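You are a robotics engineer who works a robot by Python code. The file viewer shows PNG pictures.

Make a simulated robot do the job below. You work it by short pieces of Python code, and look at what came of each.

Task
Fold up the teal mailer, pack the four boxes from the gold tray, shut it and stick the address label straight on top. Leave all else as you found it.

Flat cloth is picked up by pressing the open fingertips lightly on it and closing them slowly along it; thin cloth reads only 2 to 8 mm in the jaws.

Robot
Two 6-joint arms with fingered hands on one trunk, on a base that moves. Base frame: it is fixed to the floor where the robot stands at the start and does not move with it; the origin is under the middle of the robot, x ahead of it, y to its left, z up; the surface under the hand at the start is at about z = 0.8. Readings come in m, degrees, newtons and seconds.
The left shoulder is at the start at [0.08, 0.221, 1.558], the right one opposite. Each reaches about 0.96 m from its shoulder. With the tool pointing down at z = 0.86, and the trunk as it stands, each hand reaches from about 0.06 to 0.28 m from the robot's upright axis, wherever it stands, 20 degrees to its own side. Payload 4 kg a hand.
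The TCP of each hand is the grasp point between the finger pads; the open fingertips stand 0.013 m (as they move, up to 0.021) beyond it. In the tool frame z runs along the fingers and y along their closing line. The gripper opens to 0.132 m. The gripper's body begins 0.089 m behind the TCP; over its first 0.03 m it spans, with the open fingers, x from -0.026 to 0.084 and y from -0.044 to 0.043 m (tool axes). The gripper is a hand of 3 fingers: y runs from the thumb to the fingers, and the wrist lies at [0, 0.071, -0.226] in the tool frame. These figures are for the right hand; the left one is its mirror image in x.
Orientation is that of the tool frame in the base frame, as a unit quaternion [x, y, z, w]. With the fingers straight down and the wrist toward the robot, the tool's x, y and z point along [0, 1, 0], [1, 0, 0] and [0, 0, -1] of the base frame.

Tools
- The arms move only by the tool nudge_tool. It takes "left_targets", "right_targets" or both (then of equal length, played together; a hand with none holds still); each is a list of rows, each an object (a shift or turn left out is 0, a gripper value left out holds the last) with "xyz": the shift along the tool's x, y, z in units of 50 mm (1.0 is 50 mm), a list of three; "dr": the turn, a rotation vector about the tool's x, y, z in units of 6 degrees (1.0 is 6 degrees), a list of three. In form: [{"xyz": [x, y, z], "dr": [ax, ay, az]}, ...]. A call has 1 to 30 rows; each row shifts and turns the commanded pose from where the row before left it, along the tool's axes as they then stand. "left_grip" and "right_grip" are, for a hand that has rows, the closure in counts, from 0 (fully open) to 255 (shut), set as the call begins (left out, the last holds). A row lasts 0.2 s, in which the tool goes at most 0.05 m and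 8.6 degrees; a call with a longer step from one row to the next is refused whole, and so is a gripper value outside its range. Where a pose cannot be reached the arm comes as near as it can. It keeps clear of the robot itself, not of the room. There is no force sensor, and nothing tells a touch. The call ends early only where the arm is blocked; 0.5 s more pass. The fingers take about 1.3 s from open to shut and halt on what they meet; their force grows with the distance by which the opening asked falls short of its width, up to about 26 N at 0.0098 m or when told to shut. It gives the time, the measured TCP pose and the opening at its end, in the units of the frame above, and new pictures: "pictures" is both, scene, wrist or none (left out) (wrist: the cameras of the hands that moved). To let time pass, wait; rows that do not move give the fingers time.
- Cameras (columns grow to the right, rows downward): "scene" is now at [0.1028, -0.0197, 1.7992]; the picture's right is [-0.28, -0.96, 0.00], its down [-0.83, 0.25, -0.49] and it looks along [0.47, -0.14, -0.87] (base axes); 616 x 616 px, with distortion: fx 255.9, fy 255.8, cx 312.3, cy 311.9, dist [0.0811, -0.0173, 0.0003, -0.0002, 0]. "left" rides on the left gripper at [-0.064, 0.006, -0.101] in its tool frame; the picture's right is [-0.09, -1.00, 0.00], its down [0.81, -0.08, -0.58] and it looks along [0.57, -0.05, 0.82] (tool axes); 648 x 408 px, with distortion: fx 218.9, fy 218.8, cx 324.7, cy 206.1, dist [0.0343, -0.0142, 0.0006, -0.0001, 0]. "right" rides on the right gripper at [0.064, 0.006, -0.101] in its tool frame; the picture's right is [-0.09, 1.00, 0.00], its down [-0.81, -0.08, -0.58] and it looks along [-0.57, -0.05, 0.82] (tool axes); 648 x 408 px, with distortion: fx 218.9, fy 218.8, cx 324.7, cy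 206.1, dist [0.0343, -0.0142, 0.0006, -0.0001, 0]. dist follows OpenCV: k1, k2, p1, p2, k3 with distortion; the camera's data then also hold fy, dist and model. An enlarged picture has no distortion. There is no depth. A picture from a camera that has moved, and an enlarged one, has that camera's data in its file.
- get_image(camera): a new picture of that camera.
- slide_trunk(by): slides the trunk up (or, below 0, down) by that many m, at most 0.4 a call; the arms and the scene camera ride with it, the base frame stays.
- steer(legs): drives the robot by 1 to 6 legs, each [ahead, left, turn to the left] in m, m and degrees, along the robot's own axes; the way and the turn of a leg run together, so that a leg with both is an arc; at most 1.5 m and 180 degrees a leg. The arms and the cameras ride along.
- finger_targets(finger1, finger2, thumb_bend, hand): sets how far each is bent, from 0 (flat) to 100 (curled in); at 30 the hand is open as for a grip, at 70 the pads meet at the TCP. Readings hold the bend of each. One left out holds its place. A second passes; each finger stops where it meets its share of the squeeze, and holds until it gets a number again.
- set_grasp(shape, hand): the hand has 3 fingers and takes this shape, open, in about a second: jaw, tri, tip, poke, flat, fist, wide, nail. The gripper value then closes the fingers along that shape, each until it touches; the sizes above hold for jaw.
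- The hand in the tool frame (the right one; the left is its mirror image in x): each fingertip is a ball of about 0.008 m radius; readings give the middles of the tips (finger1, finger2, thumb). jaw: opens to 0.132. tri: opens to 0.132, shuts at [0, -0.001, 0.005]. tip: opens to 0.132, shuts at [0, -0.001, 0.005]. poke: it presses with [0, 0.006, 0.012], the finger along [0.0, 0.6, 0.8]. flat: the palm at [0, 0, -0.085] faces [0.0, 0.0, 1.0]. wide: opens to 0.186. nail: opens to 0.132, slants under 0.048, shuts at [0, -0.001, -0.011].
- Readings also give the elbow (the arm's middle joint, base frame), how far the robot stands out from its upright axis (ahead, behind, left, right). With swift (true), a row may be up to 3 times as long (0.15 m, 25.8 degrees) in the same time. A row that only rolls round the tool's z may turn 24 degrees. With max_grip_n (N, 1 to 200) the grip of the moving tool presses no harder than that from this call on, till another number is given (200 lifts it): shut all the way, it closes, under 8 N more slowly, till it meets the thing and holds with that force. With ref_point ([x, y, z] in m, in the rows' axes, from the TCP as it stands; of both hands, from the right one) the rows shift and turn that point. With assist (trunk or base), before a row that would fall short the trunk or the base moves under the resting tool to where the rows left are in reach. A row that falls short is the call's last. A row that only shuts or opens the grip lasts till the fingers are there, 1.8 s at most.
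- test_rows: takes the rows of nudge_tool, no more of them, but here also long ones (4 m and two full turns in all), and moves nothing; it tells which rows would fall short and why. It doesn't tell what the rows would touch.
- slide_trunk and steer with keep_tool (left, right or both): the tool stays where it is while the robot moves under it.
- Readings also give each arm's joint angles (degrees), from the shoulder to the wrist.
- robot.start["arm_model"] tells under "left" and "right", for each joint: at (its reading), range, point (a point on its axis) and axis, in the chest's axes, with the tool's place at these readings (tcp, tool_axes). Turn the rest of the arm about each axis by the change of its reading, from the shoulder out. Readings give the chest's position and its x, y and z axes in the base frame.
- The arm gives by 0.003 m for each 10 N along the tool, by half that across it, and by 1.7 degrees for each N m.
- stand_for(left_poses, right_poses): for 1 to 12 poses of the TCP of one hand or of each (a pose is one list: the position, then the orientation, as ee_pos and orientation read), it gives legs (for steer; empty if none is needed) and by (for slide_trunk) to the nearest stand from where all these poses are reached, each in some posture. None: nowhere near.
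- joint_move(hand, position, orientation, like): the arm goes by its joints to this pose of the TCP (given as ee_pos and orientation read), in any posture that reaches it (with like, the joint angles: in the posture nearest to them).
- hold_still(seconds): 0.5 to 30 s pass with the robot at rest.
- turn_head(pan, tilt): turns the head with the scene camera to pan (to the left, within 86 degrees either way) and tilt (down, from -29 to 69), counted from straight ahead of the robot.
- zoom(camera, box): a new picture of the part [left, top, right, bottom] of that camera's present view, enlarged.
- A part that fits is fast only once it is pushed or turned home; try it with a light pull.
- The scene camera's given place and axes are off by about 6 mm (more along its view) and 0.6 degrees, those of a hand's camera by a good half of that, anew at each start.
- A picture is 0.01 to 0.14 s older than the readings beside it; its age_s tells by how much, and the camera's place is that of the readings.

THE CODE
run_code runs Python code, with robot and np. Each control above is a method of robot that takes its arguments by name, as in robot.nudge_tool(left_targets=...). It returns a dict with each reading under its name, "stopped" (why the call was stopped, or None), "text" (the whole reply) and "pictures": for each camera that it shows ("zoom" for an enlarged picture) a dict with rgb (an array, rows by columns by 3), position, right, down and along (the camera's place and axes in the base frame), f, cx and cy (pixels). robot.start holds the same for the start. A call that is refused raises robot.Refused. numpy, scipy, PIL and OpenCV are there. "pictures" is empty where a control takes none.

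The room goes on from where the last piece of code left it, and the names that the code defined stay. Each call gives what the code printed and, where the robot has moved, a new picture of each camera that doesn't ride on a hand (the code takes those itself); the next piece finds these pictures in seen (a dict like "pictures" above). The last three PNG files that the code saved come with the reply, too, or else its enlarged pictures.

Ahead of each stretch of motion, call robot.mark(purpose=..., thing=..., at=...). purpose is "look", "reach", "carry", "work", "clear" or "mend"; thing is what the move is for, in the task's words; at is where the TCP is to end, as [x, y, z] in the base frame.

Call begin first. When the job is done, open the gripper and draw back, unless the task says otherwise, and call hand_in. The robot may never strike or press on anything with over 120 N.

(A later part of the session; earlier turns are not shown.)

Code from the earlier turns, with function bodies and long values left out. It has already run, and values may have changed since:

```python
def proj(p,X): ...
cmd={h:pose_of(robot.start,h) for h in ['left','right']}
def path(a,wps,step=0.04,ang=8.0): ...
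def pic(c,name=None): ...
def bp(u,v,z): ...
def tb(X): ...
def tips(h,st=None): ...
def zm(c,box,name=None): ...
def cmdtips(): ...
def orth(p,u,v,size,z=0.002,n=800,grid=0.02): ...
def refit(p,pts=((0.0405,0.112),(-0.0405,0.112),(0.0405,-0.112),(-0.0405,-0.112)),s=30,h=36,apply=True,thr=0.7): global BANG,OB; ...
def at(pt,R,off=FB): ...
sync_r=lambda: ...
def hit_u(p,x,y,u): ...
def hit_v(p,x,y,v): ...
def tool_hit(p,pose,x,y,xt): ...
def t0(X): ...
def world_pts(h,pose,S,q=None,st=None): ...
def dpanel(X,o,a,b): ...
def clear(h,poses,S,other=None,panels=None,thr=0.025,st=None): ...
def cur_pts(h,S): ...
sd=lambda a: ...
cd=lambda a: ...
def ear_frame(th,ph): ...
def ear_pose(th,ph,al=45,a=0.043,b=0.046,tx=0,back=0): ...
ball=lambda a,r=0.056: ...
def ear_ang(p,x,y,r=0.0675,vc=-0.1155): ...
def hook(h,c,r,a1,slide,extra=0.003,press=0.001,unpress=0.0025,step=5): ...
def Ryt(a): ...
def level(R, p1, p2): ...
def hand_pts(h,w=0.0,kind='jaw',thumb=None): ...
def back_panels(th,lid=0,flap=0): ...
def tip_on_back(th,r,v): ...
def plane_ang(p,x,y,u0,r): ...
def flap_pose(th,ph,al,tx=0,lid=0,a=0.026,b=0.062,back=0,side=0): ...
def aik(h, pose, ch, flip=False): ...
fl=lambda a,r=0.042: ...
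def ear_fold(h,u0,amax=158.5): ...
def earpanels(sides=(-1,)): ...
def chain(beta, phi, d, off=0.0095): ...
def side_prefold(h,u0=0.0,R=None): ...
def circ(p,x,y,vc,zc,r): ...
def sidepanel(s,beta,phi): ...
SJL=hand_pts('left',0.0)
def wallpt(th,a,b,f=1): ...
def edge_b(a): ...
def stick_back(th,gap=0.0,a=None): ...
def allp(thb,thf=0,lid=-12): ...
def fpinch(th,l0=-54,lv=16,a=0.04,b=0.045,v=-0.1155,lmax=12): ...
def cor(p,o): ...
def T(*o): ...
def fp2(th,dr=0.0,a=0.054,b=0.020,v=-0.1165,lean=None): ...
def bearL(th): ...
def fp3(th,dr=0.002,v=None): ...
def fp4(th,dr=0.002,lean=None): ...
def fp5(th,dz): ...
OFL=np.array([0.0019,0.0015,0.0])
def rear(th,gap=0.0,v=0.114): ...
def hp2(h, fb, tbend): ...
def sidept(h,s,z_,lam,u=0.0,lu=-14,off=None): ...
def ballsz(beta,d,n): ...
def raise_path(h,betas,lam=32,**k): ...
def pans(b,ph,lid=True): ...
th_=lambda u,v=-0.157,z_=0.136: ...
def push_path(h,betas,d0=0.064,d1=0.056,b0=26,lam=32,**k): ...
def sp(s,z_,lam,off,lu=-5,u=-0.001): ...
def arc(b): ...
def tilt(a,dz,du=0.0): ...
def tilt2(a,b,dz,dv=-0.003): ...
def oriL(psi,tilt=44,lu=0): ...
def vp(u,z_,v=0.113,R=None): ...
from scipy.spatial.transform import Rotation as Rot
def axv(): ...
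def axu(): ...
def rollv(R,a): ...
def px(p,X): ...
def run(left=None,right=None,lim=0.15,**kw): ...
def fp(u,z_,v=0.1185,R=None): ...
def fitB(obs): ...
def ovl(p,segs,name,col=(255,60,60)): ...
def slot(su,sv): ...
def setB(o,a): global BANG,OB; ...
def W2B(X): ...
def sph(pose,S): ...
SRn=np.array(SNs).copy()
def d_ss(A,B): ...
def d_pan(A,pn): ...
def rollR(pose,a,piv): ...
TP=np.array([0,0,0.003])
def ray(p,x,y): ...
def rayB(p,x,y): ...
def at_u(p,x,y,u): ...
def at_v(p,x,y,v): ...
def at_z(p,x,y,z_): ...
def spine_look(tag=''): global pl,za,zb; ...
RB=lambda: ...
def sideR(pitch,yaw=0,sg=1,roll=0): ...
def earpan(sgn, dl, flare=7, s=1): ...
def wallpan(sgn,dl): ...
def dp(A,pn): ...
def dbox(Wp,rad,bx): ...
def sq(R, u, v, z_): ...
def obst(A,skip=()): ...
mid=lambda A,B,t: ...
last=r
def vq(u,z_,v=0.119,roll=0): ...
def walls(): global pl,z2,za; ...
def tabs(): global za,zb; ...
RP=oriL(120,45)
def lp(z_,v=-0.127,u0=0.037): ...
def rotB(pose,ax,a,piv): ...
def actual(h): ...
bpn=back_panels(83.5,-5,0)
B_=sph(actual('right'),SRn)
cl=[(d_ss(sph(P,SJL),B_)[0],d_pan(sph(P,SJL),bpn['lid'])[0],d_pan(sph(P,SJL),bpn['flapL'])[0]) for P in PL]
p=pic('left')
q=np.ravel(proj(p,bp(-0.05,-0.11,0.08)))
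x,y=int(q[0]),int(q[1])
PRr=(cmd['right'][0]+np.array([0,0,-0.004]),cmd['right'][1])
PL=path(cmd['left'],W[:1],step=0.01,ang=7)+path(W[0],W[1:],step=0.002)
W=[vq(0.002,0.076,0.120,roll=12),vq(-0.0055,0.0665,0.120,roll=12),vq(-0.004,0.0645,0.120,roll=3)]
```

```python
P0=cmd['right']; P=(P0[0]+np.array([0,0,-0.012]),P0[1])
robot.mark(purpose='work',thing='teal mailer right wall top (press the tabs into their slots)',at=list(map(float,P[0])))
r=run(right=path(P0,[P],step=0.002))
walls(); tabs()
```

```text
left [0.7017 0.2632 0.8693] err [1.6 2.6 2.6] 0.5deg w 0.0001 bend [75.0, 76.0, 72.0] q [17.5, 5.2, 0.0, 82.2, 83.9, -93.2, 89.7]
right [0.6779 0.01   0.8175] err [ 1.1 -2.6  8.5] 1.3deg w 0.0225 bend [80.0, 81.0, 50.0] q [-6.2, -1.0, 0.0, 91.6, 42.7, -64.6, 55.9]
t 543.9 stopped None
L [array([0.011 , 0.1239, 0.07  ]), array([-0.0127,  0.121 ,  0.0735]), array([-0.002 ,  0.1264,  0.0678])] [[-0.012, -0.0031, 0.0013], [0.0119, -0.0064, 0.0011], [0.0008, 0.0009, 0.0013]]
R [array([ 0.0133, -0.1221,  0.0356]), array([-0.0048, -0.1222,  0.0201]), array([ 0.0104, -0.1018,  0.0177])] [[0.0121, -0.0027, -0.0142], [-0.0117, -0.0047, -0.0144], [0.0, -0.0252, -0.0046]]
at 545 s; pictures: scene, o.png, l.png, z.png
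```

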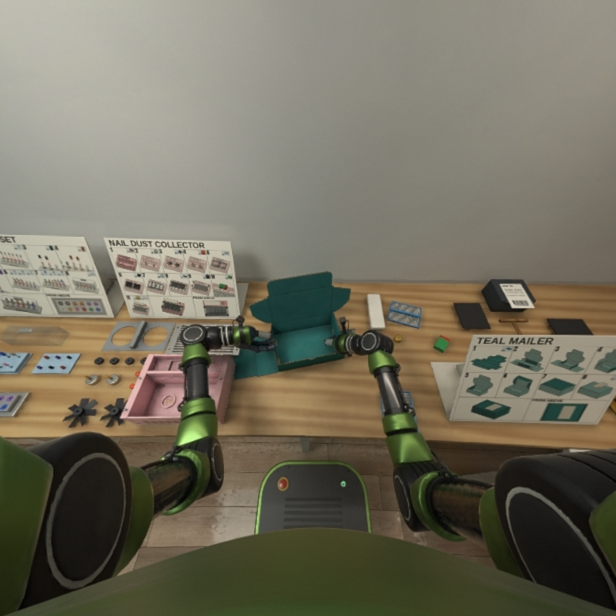

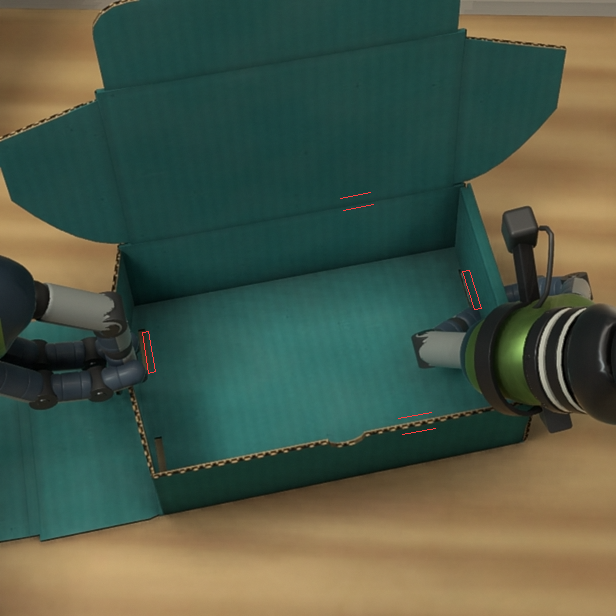

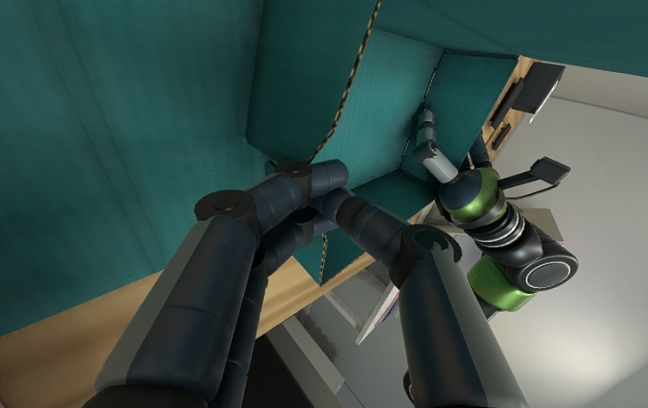

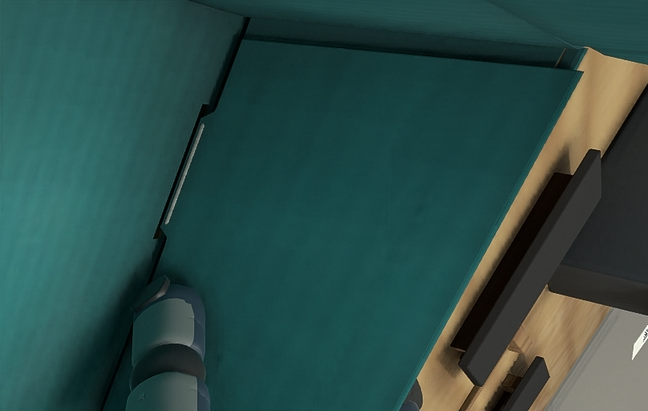

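```python
p=pic('left'); q=np.ravel(proj(p,bp(-0.05,-0.11,0.08))); x,y=int(q[0]),int(q[1]); zp=zm('left',[x-45,y-35,x+45,y+35])
ovl(zp,[[(0.0,-0.1095,0.0802),(-0.0745,-0.1095,0.0802)],[(-0.081,-0.115,0.0747),(-0.081,0.0,0.0747)]],'a.png')
zb=zm('right',[150,250,450,408],'b.png')
zs=zm('scene',[328,330,362,368],'c.png')
print(np.round(sph(actual('right'),SRn)[[28,29,30]],4))
```

```text
[[-0.0618 -0.1279  0.1053  0.03  ]
 [-0.0618 -0.1041  0.1021  0.03  ]
 [-0.0814 -0.128   0.1281  0.042 ]]
at 547 s; pictures: a.png, b.png, c.png
```

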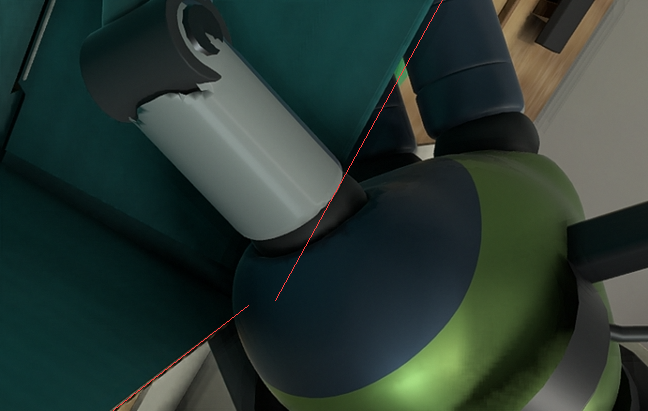

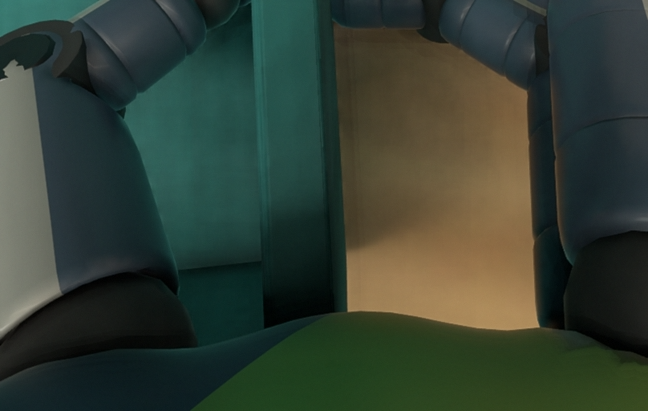

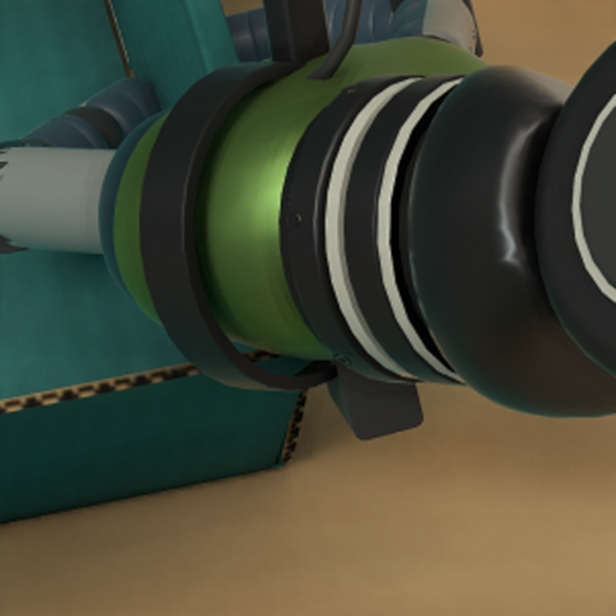

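```python
P0=cmd['right']; P=(P0[0]+np.array([0,0,-0.007]),P0[1])
r=run(right=path(P0,[P],step=0.002))
walls(); tabs()
```

```text
left [0.703  0.2619 0.8712] err [2.9 1.3 4.5] 0.5deg w 0.0001 bend [74.0, 76.0, 71.0] q [17.5, 5.4, 0.0, 82.0, 83.9, -93.2, 89.6]
right [0.6751 0.0098 0.8161] err [-1.7 -2.8 14.1] 1.7deg w 0.0224 bend [80.0, 81.0, 50.0] q [-6.0, -0.5, 0.0, 90.8, 42.8, -65.3, 56.1]
t 550.5 stopped None
L [array([0.0134, 0.1218, 0.0699]), array([-0.0109,  0.1204,  0.0754]), array([-0.0005,  0.1253,  0.0697])] [[-0.013, -0.0025, 0.0034], [0.0116, -0.006, 0.0007], [0.0008, 0.0009, 0.0013]]
R [array([ 0.0108, -0.1228,  0.0343]), array([-0.0075, -0.1228,  0.0189]), array([ 0.0076, -0.1024,  0.0164])] [[0.0121, -0.0027, -0.0142], [-0.0117, -0.0047, -0.0144], [0.0, -0.0252, -0.0046]]
at 551 s; pictures: scene, o.png, l.png, z.png
```

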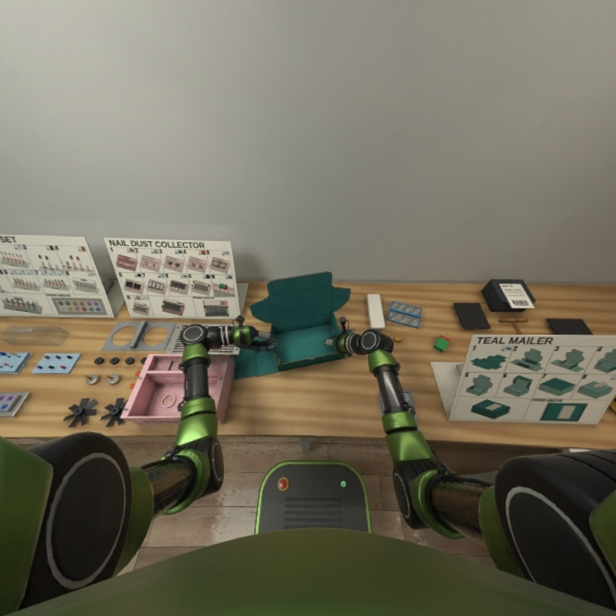

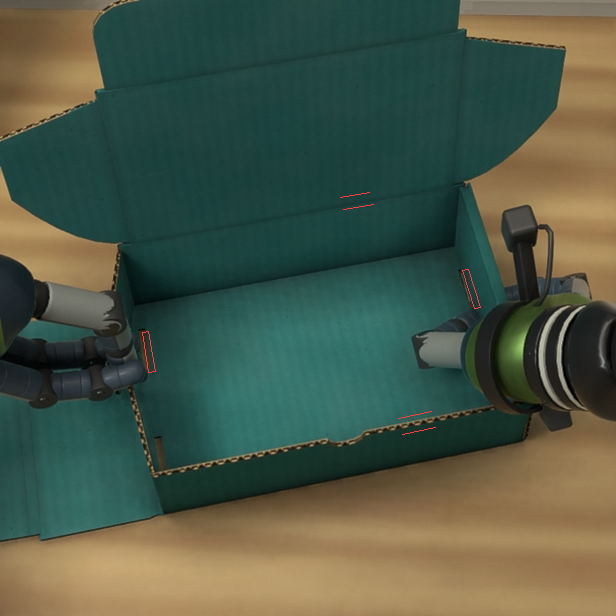

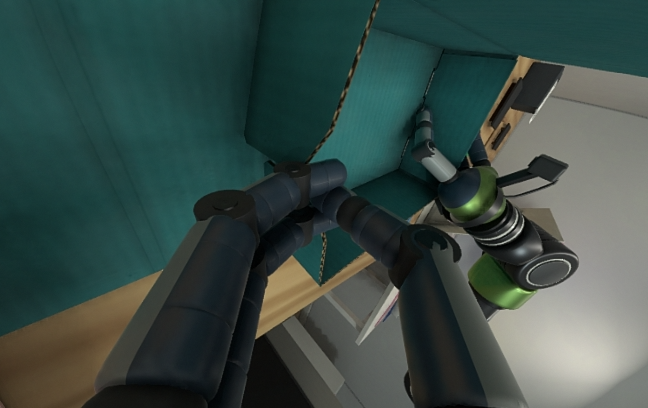

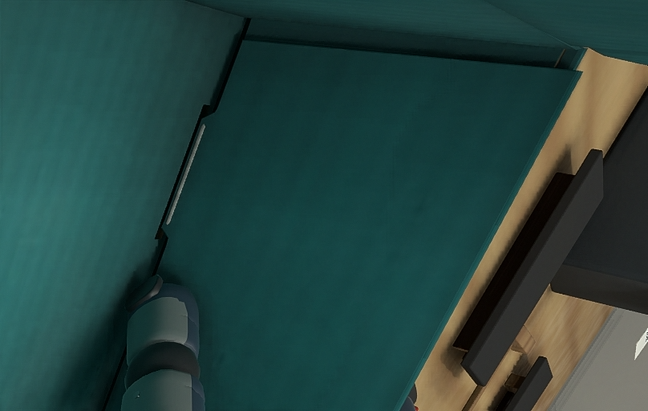

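```python
za=zm('left',[400,88,445,133],'a.png')
zb=zm('left',[415,170,460,215],'b.png')
zc=zm('right',[200,150,380,270],'c.png')
```

```text
at 554 s; pictures: a.png, b.png, c.png
```

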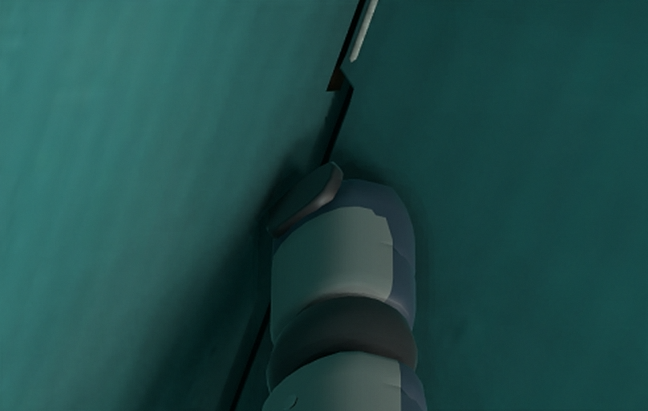

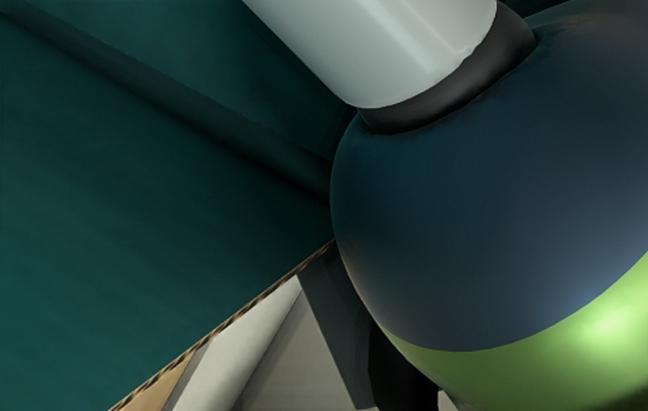

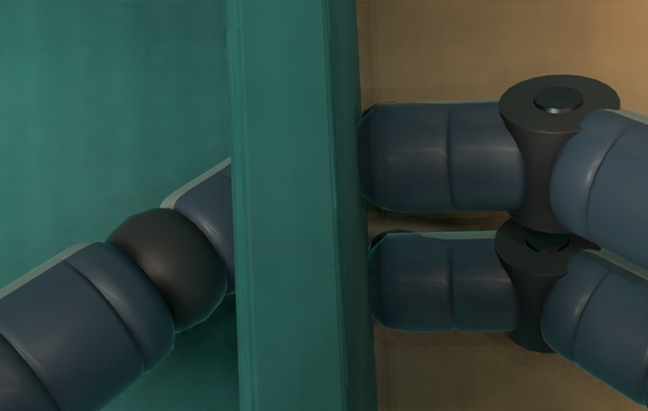

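```python
def werr(h):
    a=actual(h); dr=Rot.from_matrix(a[1]@cmd[h][1].T).as_rotvec(); M=RB().T
    return np.round(M@(a[0]-cmd[h][0])*1000,1),np.round(np.degrees(M@dr),2)
print(werr('right'),werr('left'))
Ra=actual('right'); M=RB().T@Ra[1]; print(np.round(M,3),np.round(tb(Ra[0]),4))
# dome silhouette in the right tool frame
def tool_hit(p,x,y,yt):
    o=Ra[1].T@(np.array(p['position'])-Ra[0]); d=Ra[1].T@ray(p,x,y); return np.round(o+d*(yt-o[1])/d[1],4)
for x,y in [(358,110),(335,160),(331,200),(340,250),(370,320),(420,390)]: print(tool_hit(zb,x,y,-0.015),tool_hit(zb,x,y,-0.025))
o=Ra[1].T@(bp(-0.0745,-0.1095,0.080)-Ra[0]); o2=Ra[1].T@(bp(-0.03,-0.1095,0.080)-Ra[0]); print('spine inner edge in tool',np.round(o,4),np.round(o2,4))
```

```text
(array([-1.3, -3. , 14.1]), array([1.36, 0.94, 0.33])) (array([2.6, 1.7, 4.5]), array([-0.17, -0.45, -0.18]))
[[ 0.764  0.006  0.645]
 [ 0.087 -0.992 -0.094]
 [ 0.639  0.128 -0.759]] [ 0.0107 -0.1278  0.0161]
[-0.0199 -0.015  -0.0894] [-0.0143 -0.025  -0.0893]
[-0.0261 -0.015  -0.0951] [-0.0203 -0.025  -0.0948]
[-0.0292 -0.015  -0.1006] [-0.0233 -0.025  -0.1001]
[-0.0311 -0.015  -0.1081] [-0.0251 -0.025  -0.1073]
[-0.0312 -0.015  -0.1194] [-0.0253 -0.025  -0.1183]
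[-0.0285 -0.015  -0.1314] [-0.0227 -0.025  -0.1299]
spine inner edge in tool [-0.0227 -0.0105 -0.1052] [ 0.0113 -0.0102 -0.0765]
at 554 s; pictures: none, as the robot has not moved
```

```python
P0=cmd['right']; piv=P0[0]+0.002*axu()
P=rotB(P0,axv(),-5,piv); P=(P[0]+np.array([0,0,0.002]),P[1])
r=run(right=path(P0,[P],step=0.002,ang=1))
print(werr('right')); walls(); tabs()
```

```text
left [0.7031 0.2617 0.8709] err [3.  1.1 4.2] 0.5deg w 0.0001 bend [74.0, 76.0, 71.0] q [17.5, 5.3, 0.0, 82.2, 83.9, -93.2, 89.7]
right [0.6756 0.0087 0.8157] err [-1.2 -3.9 11.9] 3.9deg w 0.0225 bend [80.0, 81.0, 49.0] q [-5.1, -1.5, 0.0, 90.8, 45.8, -63.7, 51.8]
t 557.2 stopped None
(array([-0.6, -4. , 11.9]), array([2.05, 3.1 , 1.2 ]))
L [array([0.0135, 0.1216, 0.0696]), array([-0.0108,  0.1203,  0.0751]), array([0.0006, 0.1249, 0.0708])] [[-0.013, -0.0025, 0.0034], [0.0116, -0.006, 0.0007], [-0.0001, -0.0003, 0.0004]]
R [array([ 0.0115, -0.1225,  0.0325]), array([-0.008 , -0.1232,  0.0178]), array([ 0.0083, -0.1021,  0.0155])] [[0.012, -0.0044, -0.0126], [-0.0123, -0.0056, -0.0152], [-0.0001, -0.0266, -0.004]]
at 558 s; pictures: scene, o.png, l.png, z.png
```

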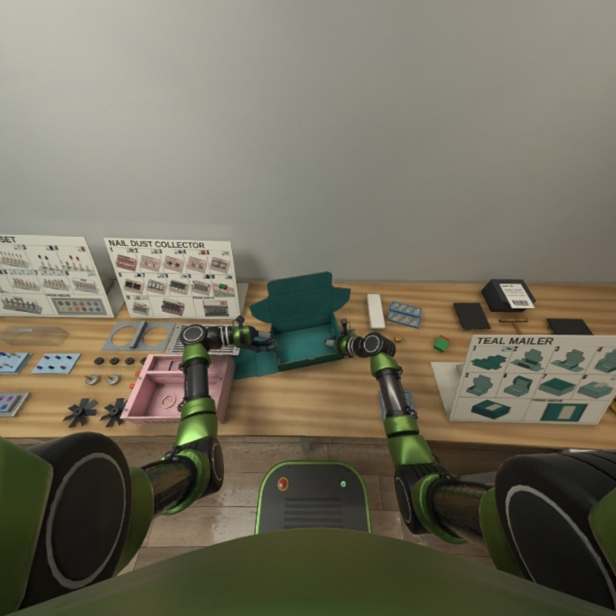

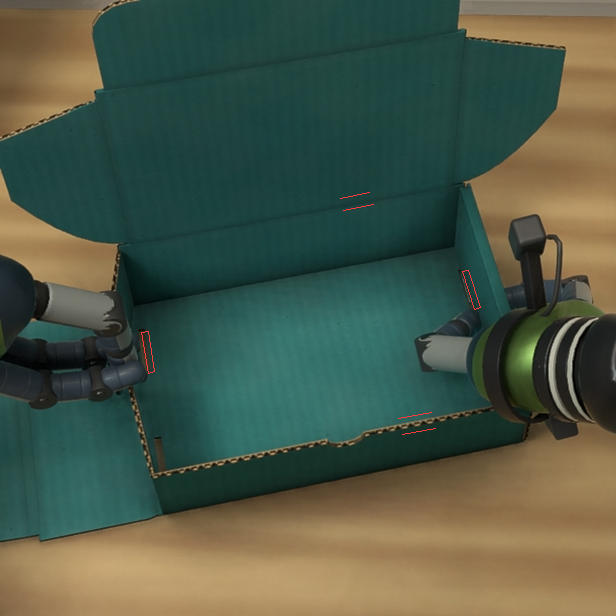

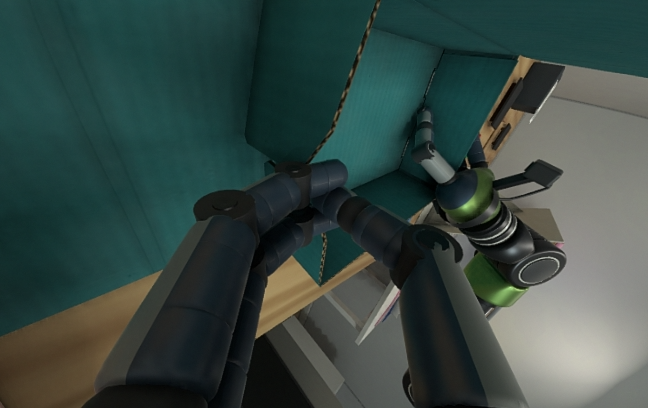

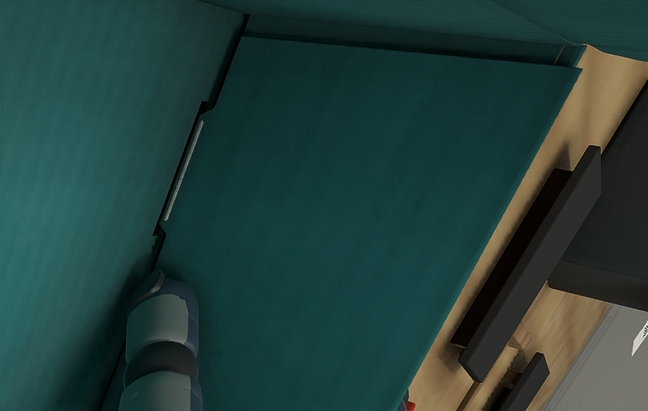

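```python
P0=cmd['right']; piv=P0[0]+0.002*axu()
P=rotB(P0,axv(),-4,piv); P=(P[0]+np.array([0,0,-0.001]),P[1])
r=run(right=path(P0,[P],step=0.002,ang=1))
print(werr('right')); walls(); tabs(); zp=zm('left',[415,160,470,225],'b.png')
```

```text
left [0.7024 0.2615 0.8693] err [2.3 0.9 2.6] 0.5deg w 0.0001 bend [74.0, 76.0, 72.0] q [17.5, 5.3, 0.0, 82.1, 83.9, -93.2, 89.7]
right [0.6769 0.0076 0.8133] err [ 0.1 -5.  10.6] 4.3deg w 0.0222 bend [81.0, 82.0, 48.0] q [-4.0, -2.9, 0.0, 89.7, 50.7, -60.4, 44.3]
t 561.5 stopped None
(array([ 0.8, -4.9, 10.6]), array([2.81, 2.32, 2.27]))
L [array([0.0118, 0.1231, 0.0679]), array([-0.0115,  0.12  ,  0.0735]), array([-0.0001,  0.1246,  0.0692])] [[-0.012, -0.0011, 0.0022], [0.0116, -0.006, 0.0007], [-0.0001, -0.0003, 0.0004]]
R [array([ 0.0107, -0.1229,  0.0304]), array([-0.0069, -0.1239,  0.015 ]), array([ 0.01  , -0.1013,  0.0123])] [[0.0118, -0.0051, -0.0134], [-0.0115, -0.006, -0.0161], [-0.0002, -0.0284, -0.003]]
at 563 s; pictures: scene, l.png, z.png, b.png
```

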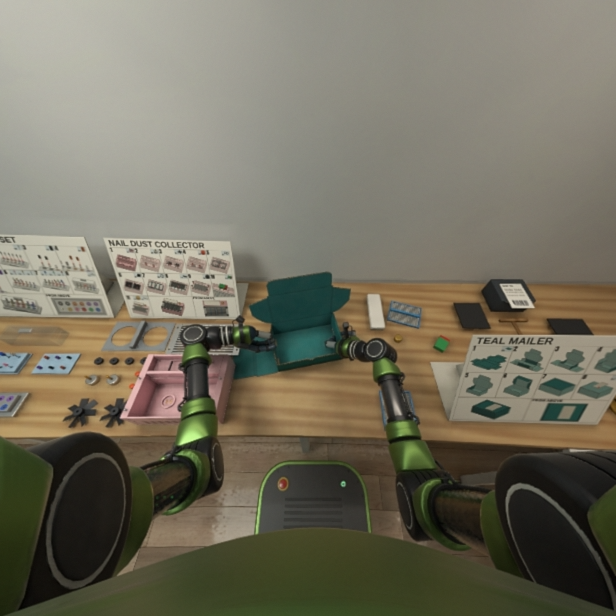

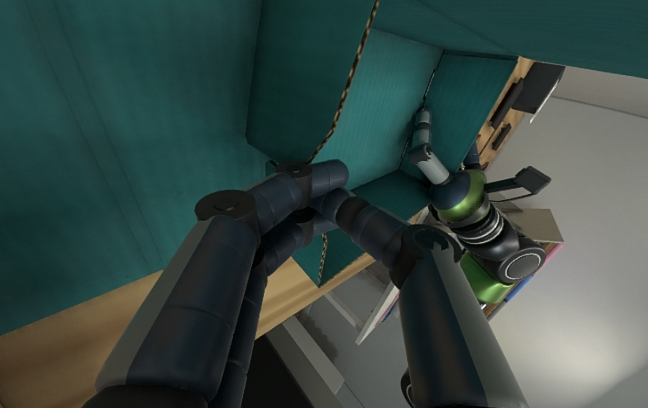

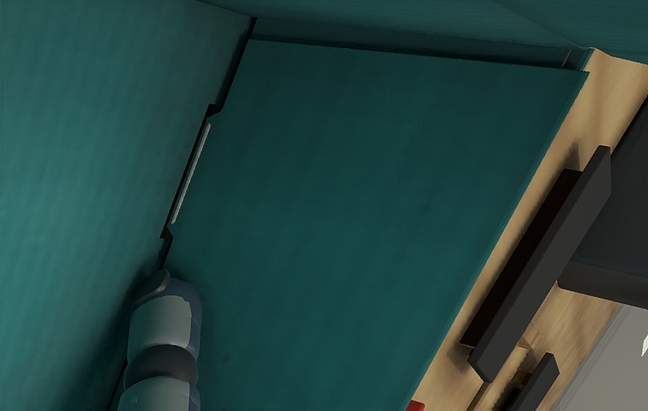

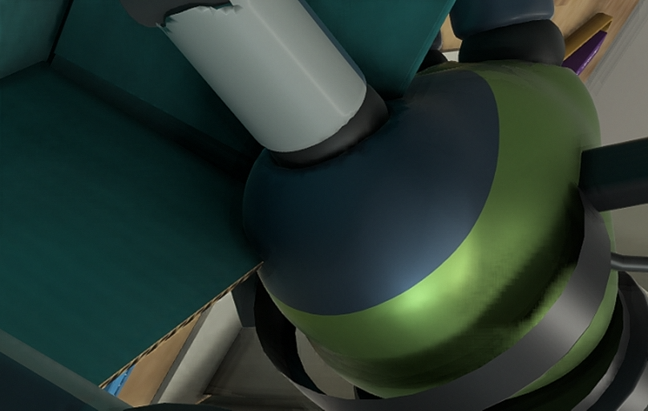

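```python
P0=cmd['right']; piv=P0[0]+0.002*axu()
P=rotB(P0,axv(),8,piv); P=(P[0]+np.array([0,0,0.009])-0.002*axv(),P[1])
robot.mark(purpose='mend',thing='teal mailer right wall (take the palm off)',at=list(map(float,P[0])))
r=run(right=path(P0,[P],step=0.003,ang=2))
print(werr('right')); walls(); tabs()
bpn=back_panels(90,-5,0); B_=sph(actual('right'),SRn)
for u0 in (0.035,0.037,0.04):
    A_=sph(lp(0.082,-0.127,u0),SJL); print(u0,d_ss(A_,B_),d_pan(A_,bpn['lid']))
```

```text
left [0.7032 0.2614 0.8698] err [3.1 0.8 3.1] 0.4deg w 0.0001 bend [74.0, 76.0, 72.0] q [17.5, 5.3, 0.0, 82.3, 83.9, -93.2, 89.8]
right [0.6751 0.0086 0.8155] err [-1.4 -2.   3.6] 2.0deg w 0.0223 bend [81.0, 82.0, 48.0] q [-5.3, -1.6, 0.0, 91.2, 44.6, -64.2, 52.8]
t 564.1 stopped None
(array([-1.1, -2.2,  3.6]), array([ 1.63, -0.2 ,  1.17]))
L [array([0.0126, 0.1232, 0.0684]), array([-0.0106,  0.1199,  0.074 ]), array([0.0012, 0.1252, 0.0684])] [[-0.012, -0.0011, 0.0022], [0.0116, -0.006, 0.0007], [-0.0007, 0.001, 0.0009]]
R [array([ 0.0105, -0.1218,  0.0326]), array([-0.0091, -0.1219,  0.018 ]), array([ 0.0083, -0.1006,  0.0141])] [[0.0118, -0.0051, -0.0134], [-0.0125, -0.0071, -0.0159], [-0.0002, -0.0284, -0.003]]
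0.035 (np.float64(0.0108), (25, 33)) (np.float64(0.0117), 33)
0.037 (np.float64(0.0126), (25, 33)) (np.float64(0.0097), 33)
0.04 (np.float64(0.0152), (25, 33)) (np.float64(0.0068), 33)
at 565 s; pictures: scene, o.png, l.png, z.png
```

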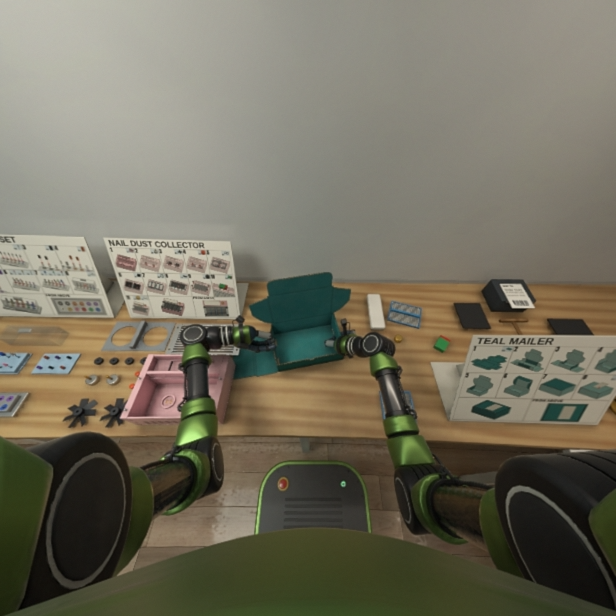

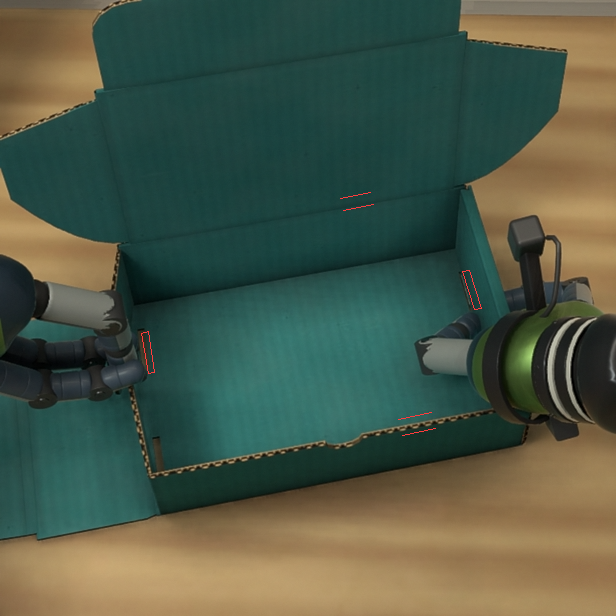

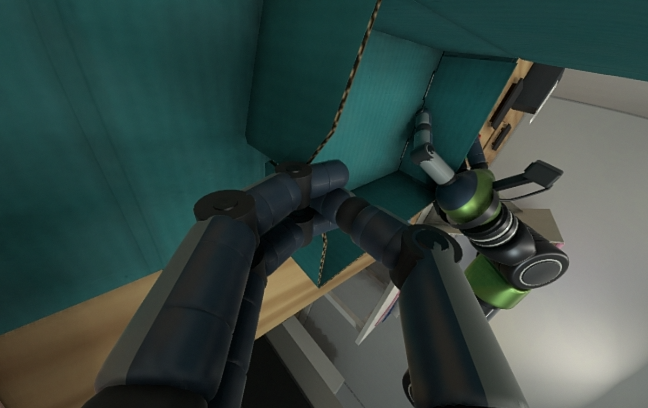

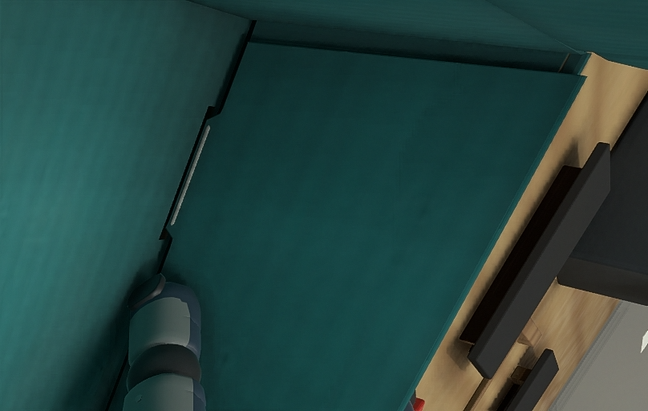

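```python
def lp(z_,v=-0.127,u0=0.036): return cor(at((u0,v,z_),RP,TP),OFL)
rows=[vq(-0.003,0.069,0.118,-5),vq(-0.002,0.070,0.117,-13),vq(-0.001,0.069,0.117,-21),vq(0.002,0.066,0.117,-25),vq(0.0045,0.0638,0.117,-25),vq(0.0045,0.0638,0.117,-25),
 vq(0.004,0.073,0.117,-22),vq(0.003,0.079,0.118,-14),vq(0.002,0.081,0.118,-6),vq(0.002,0.080,0.119,2),vq(0.002,0.076,0.120,10),vq(-0.002,0.071,0.120,12),vq(-0.0065,0.0655,0.120,12),vq(-0.0065,0.0655,0.120,12),
 vq(-0.006,0.088,0.116,6)]
trav=[cor(at((-0.008,0.088,0.112),oriL(98,44.5),TP),OFL),cor(at((0.002,0.043,0.116),oriL(105,45),TP),OFL),cor(at((0.012,-0.002,0.117),oriL(112,45),TP),OFL),cor(at((0.023,-0.047,0.116),oriL(119,45),TP),OFL),lp(0.112,-0.092,0.032),lp(0.102,-0.126),lp(0.092,-0.128),lp(0.081,-0.128),lp(0.070,-0.129),lp(0.063,-0.130),lp(0.063,-0.130)]
PL=rows+trav; prev=cmd['left']; st=[]
for P in PL:
    st.append((round(np.linalg.norm(P[0]-prev[0]),3),round(np.degrees(Rot.from_matrix(P[1]@prev[1].T).magnitude()),1))); prev=P
print(len(PL),st)
cl=[(d_ss(sph(P,SJL),B_)[0],d_pan(sph(P,SJL),bpn['lid'])[0],d_pan(sph(P,SJL),bpn['flapL'])[0]) for P in PL[:-3]]; print(np.min(cl,axis=0))
assert max(s[0] for s in st)<0.05 and max(s[1] for s in st)<8.6 and np.min(cl)>0.004
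robot.mark(purpose='work',thing='teal mailer right wall top (press the tabs into their slots)',at=list(map(float,lp(0.082)[0])))
r=run(left=PL,lim=0.3)
print(werr('left'),werr('right')); spine_look(); z2=zm('scene',[250,285,360,385],'o.png')
```

```text
26 [(np.float64(0.005), np.float64(8.0)), (np.float64(0.002), np.float64(8.0)), (np.float64(0.001), np.float64(8.0)), (np.float64(0.004), np.float64(4.0)), (np.float64(0.003), np.float64(0.0)), (np.float64(0.0), np.float64(0.0)), (np.float64(0.009), np.float64(3.0)), (np.float64(0.006), np.float64(8.0)), (np.float64(0.002), np.float64(8.0)), (np.float64(0.001), np.float64(8.0)), (np.float64(0.004), np.float64(8.0)), (np.float64(0.006), np.float64(2.0)), (np.float64(0.007), np.float64(0.0)), (np.float64(0.0), np.float64(0.0)), (np.float64(0.023), np.float64(6.0)), (np.float64(0.037), np.float64(8.5)), (np.float64(0.046), np.float64(7.0)), (np.float64(0.046), np.float64(7.0)), (np.float64(0.046), np.float64(7.0)), (np.float64(0.046), np.float64(1.0)), (np.float64(0.036), np.float64(0.0)), (np.float64(0.01), np.float64(0.0)), (np.float64(0.011), np.float64(0.0)), (np.float64(0.011), np.float64(0.0)), (np.float64(0.007), np.float64(0.0)), (np.float64(0.0), np.float64(0.0))]
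[0.011  0.0107 0.0177]
left [0.7025 0.0126 0.8827] err [ 1.6  5.3 17.6] 0.6deg w 0.0001 bend [76.0, 77.0, 72.0] q [-22.3, 6.3, 0.0, 82.3, 81.0, -25.0, 97.1]
right [0.6752 0.0085 0.8158] err [-1.3 -2.1  3.9] 1.3deg w 0.0224 bend [80.0, 82.0, 48.0] q [-5.4, -1.0, 0.0, 90.5, 44.1, -64.1, 53.2]
t 570.5 stopped None
(array([ 0.8,  5.4, 17.6]), array([ 0.28, -0.44,  0.33])) (array([-1. , -2.3,  3.9]), array([ 1.02, -0.01,  0.8 ]))
L [array([ 0.0499, -0.1191,  0.088 ]), array([ 0.03  , -0.1327,  0.0887]), array([ 0.0389, -0.1239,  0.0826])] [[-0.0118, -0.007, -0.0003], [0.0123, -0.0088, 0.0002], [0.0002, -0.0022, 0.0024]]
R [array([ 0.0112, -0.1219,  0.0327]), array([-0.009 , -0.1218,  0.0182]), array([ 0.0082, -0.1002,  0.0143])] [[0.012, -0.0049, -0.013], [-0.0125, -0.0071, -0.0159], [-0.0003, -0.0289, -0.0035]]
at 571 s; pictures: scene, a.png, b.png, o.png
```

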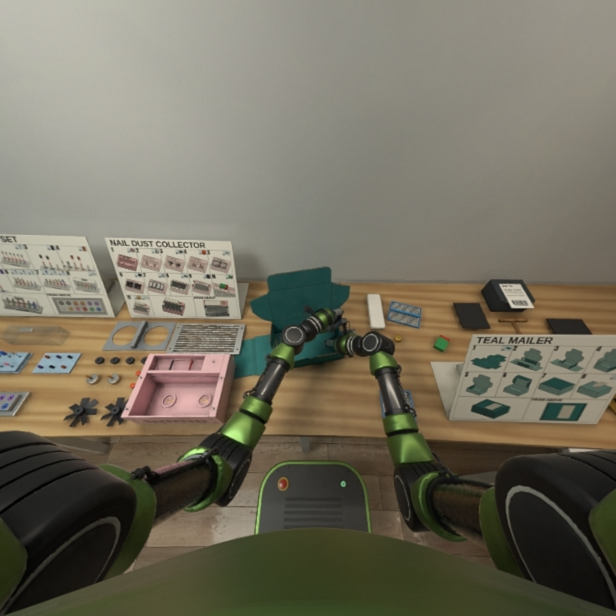

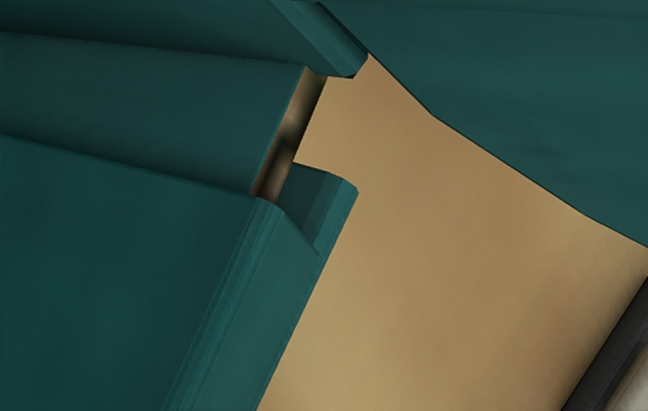

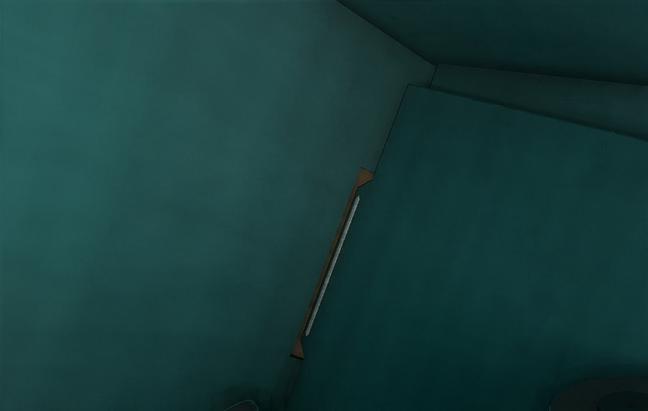

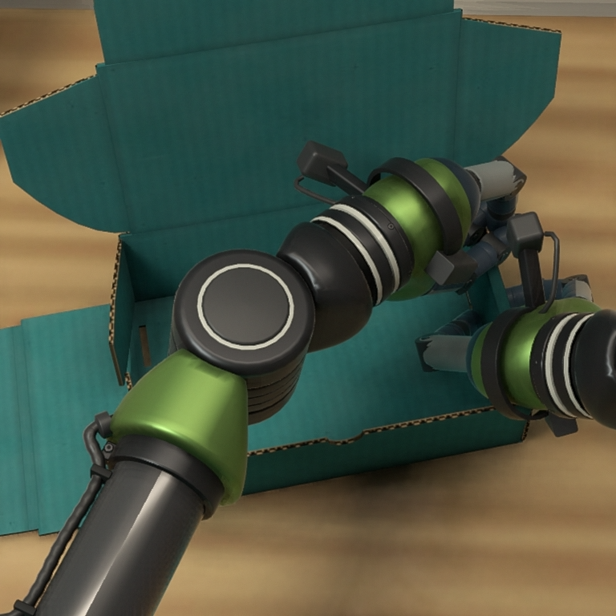

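```python
def alpha(p,outer,inner):
    o,d1=rayB(p,*outer); _,d2=rayB(p,*inner)
    e1=np.degrees(np.arctan2(-d1[2],-d1[1])); e2=np.degrees(np.arctan2(-d2[2],-d2[1])); D=np.hypot(o[1]+0.114,o[2]-0.077)
    off=np.radians(e2-e1)*D; return round(e1,1),round(off*1000,2),round((e1+e2)/2-np.degrees(np.arcsin(np.clip(off/0.007,-1,1))),1)
print(alpha(za,(358,190),(281,210)))
p=pic('left'); q=np.ravel(proj(p,bp(0.05,-0.11,0.002))); x,y=int(q[0]),int(q[1]); zc=zm('left',[x-18,y-18,x+18,y+18],'c.png')
zd=zm('right',[200,0,400,200],'d.png')
print(rayB(zc,324,204))
```

```text
(np.float64(39.2), np.float64(3.47), np.float64(10.4))
(array([ 0.0544, -0.03  ,  0.147 ]), array([-0.0244, -0.4821, -0.8758]))
at 574 s; pictures: c.png, d.png
```

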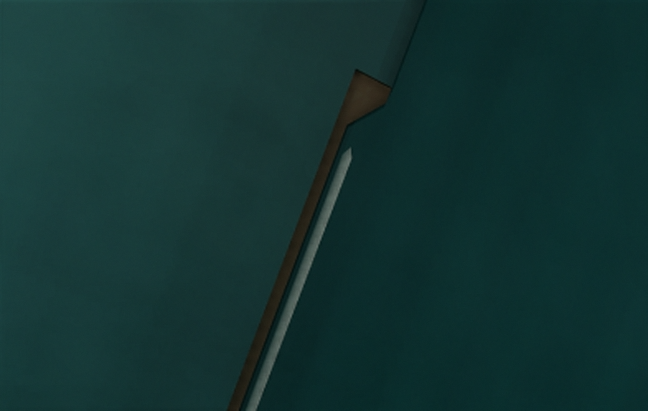

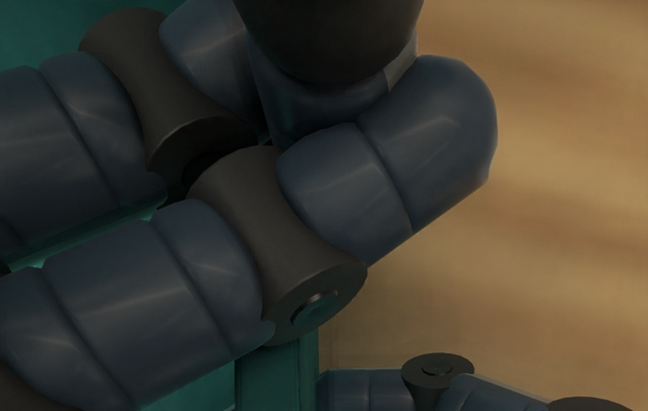

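```python
def close_look():
    global za,zc
    p=pic('left')
    q=np.ravel(proj(p,bp(0.077,-0.1145,0.077))); x,y=int(q[0]),int(q[1]); za=zm('left',[x-30,y-25,x+30,y+25],'a.png')
    q=np.ravel(proj(p,bp(0.05,-0.11,0.002))); x,y=int(q[0]),int(q[1]); zc=zm('left',[x-18,y-18,x+18,y+18],'c.png')
    print(werr('left'),werr('right'))
    print('L',[np.round(t,4) for t in tips('left')],last['left_fingertips']); print('R',[np.round(t,4) for t in tips('right')],last['right_fingertips'])
r=run(right=[cmd['right']]*3,right_grip=255,max_grip_n=12)
close_look()
```

```text
left [0.7022 0.0126 0.8816] err [ 1.3  5.3 16.5] 0.9deg w 0.0001 bend [77.0, 78.0, 73.0] q [-22.4, 6.3, 0.0, 82.1, 81.5, -24.8, 96.5]
right [0.6737 0.0077 0.8151] err [-2.8 -2.9  3.2] 0.8deg w 0.0232 bend [80.0, 82.0, 49.0] q [-5.7, -1.3, 0.0, 91.0, 43.3, -63.8, 53.9]
t 576.7 stopped None
(array([ 0.5,  5.4, 16.5]), array([ 0.19, -0.64,  0.53])) (array([-2.4, -3.3,  3.2]), array([0.62, 0.  , 0.52]))
L [array([ 0.0496, -0.1191,  0.0869]), array([ 0.0295, -0.1329,  0.0888]), array([ 0.0378, -0.122 ,  0.082 ])] [[-0.0118, -0.007, -0.0003], [0.0125, -0.0097, -0.0006], [-0.0001, -0.0011, 0.0006]]
R [array([ 0.0101, -0.1232,  0.0315]), array([-0.0094, -0.1241,  0.0181]), array([ 0.0081, -0.0996,  0.0134])] [[0.0119, -0.0045, -0.0125], [-0.0116, -0.0056, -0.0156], [0.0007, -0.0305, -0.0029]]
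at 577 s; pictures: scene, a.png, c.png
```

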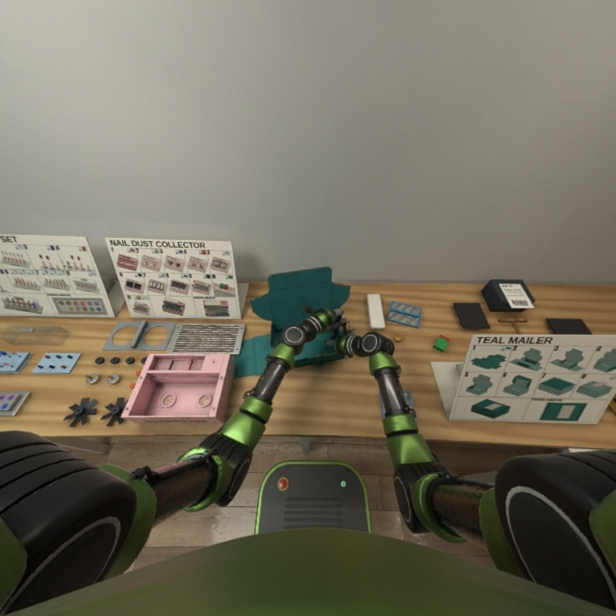

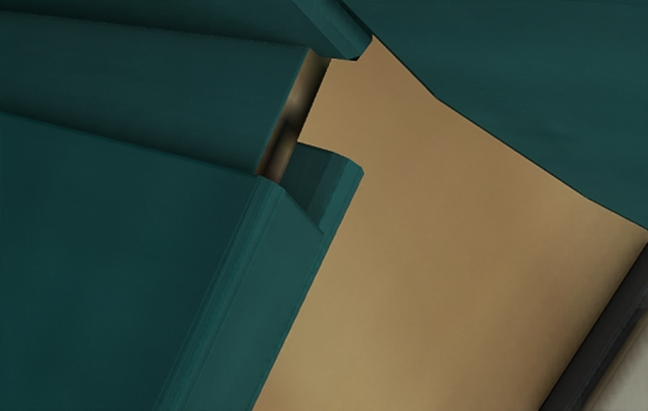

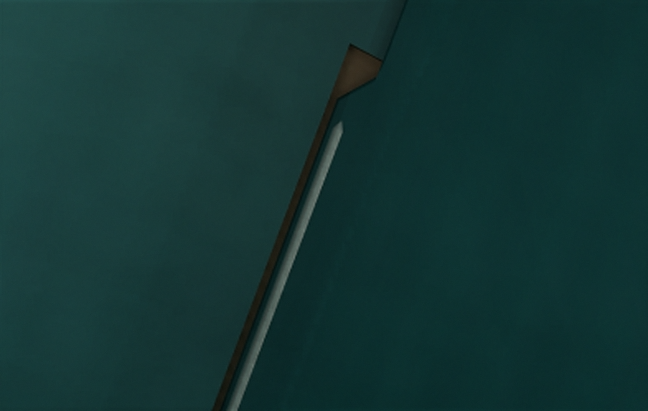

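```python
r=run(left=path(cmd['left'],[lp(0.059,-0.132)],step=0.002))
close_look()
```

```text
left [0.7018 0.0101 0.8817] err [ 1.2  4.7 20.6] 0.7deg w 0.0001 bend [77.0, 78.0, 73.0] q [-22.5, 6.6, 0.0, 81.5, 81.9, -24.6, 96.2]
right [0.6733 0.008  0.8155] err [-3.2 -2.6  3.6] 0.9deg w 0.0231 bend [80.0, 81.0, 49.0] q [-5.7, -1.2, 0.0, 90.9, 43.4, -63.8, 53.9]
t 580.3 stopped None
(array([ 0.5,  4.9, 20.6]), array([ 0.16, -0.54,  0.49])) (array([-2.8, -3. ,  3.6]), array([0.76, 0.15, 0.44]))
L [array([ 0.0509, -0.1221,  0.0879]), array([ 0.03  , -0.1358,  0.0896]), array([ 0.0382, -0.1256,  0.0825])] [[-0.0127, -0.0084, -0.0002], [0.0123, -0.0106, -0.0007], [0.0001, -0.0022, 0.0011]]
R [array([ 0.0101, -0.1249,  0.0328]), array([-0.0092, -0.1237,  0.0174]), array([ 0.0077, -0.0993,  0.0139])] [[0.0126, -0.0025, -0.0127], [-0.0119, -0.0059, -0.0143], [0.0007, -0.0305, -0.0029]]
at 581 s; pictures: scene, a.png, c.png
```

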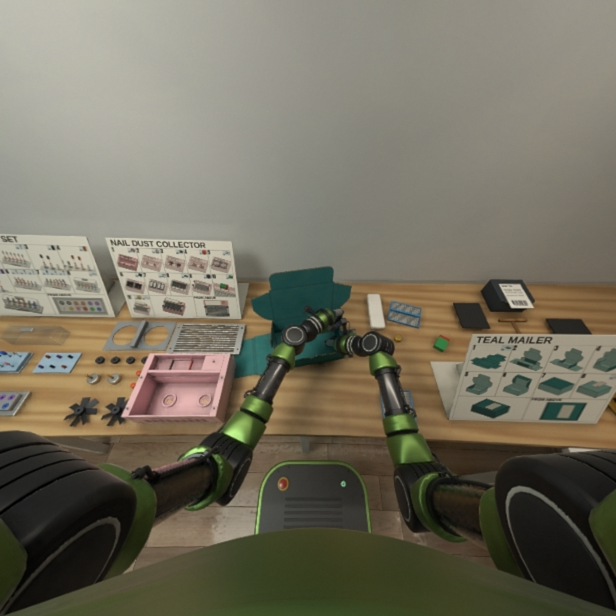

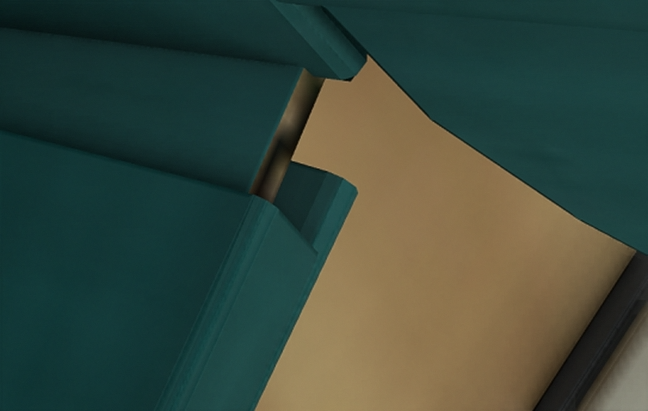

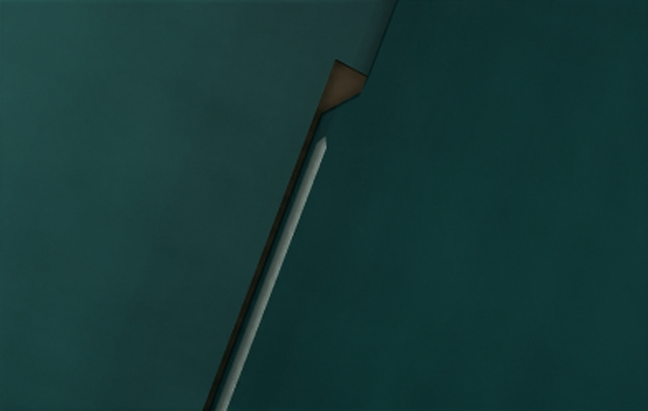

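```python
r=run(left=path(cmd['left'],[lp(0.0835,-0.127)],step=0.005))
close_look()
```

```text
left [0.7028 0.0103 0.8856] err [ 1.5 -0.  -0. ] 0.4deg w 0.0001 bend [75.0, 76.0, 71.0] q [-22.3, 6.0, 0.0, 83.5, 79.3, -25.6, 99.1]
right [0.674  0.0081 0.8146] err [-2.5 -2.5  2.7] 0.9deg w 0.0231 bend [80.0, 81.0, 48.0] q [-6.1, -1.7, 0.0, 91.8, 42.9, -63.9, 54.8]
t 583.4 stopped None
(array([ 1.5,  0.2, -0. ]), array([ 0.14, -0.35,  0.03])) (array([-2.1, -2.8,  2.7]), array([0.74, 0.41, 0.43]))
L [array([ 0.0496, -0.1198,  0.0861]), array([ 0.0302, -0.1338,  0.0889]), array([ 0.0382, -0.1231,  0.0839])] [[-0.0117, -0.0023, 0.0017], [0.0121, -0.0061, 0.0013], [-0.0002, 0.0012, 0.0012]]
R [array([ 0.0105, -0.1228,  0.032 ]), array([-0.0085, -0.1235,  0.0165]), array([ 0.0079, -0.1005,  0.0126])] [[0.0125, -0.0044, -0.0132], [-0.0119, -0.0059, -0.0143], [-0.0001, -0.0292, -0.0028]]
at 584 s; pictures: scene, a.png, c.png
```

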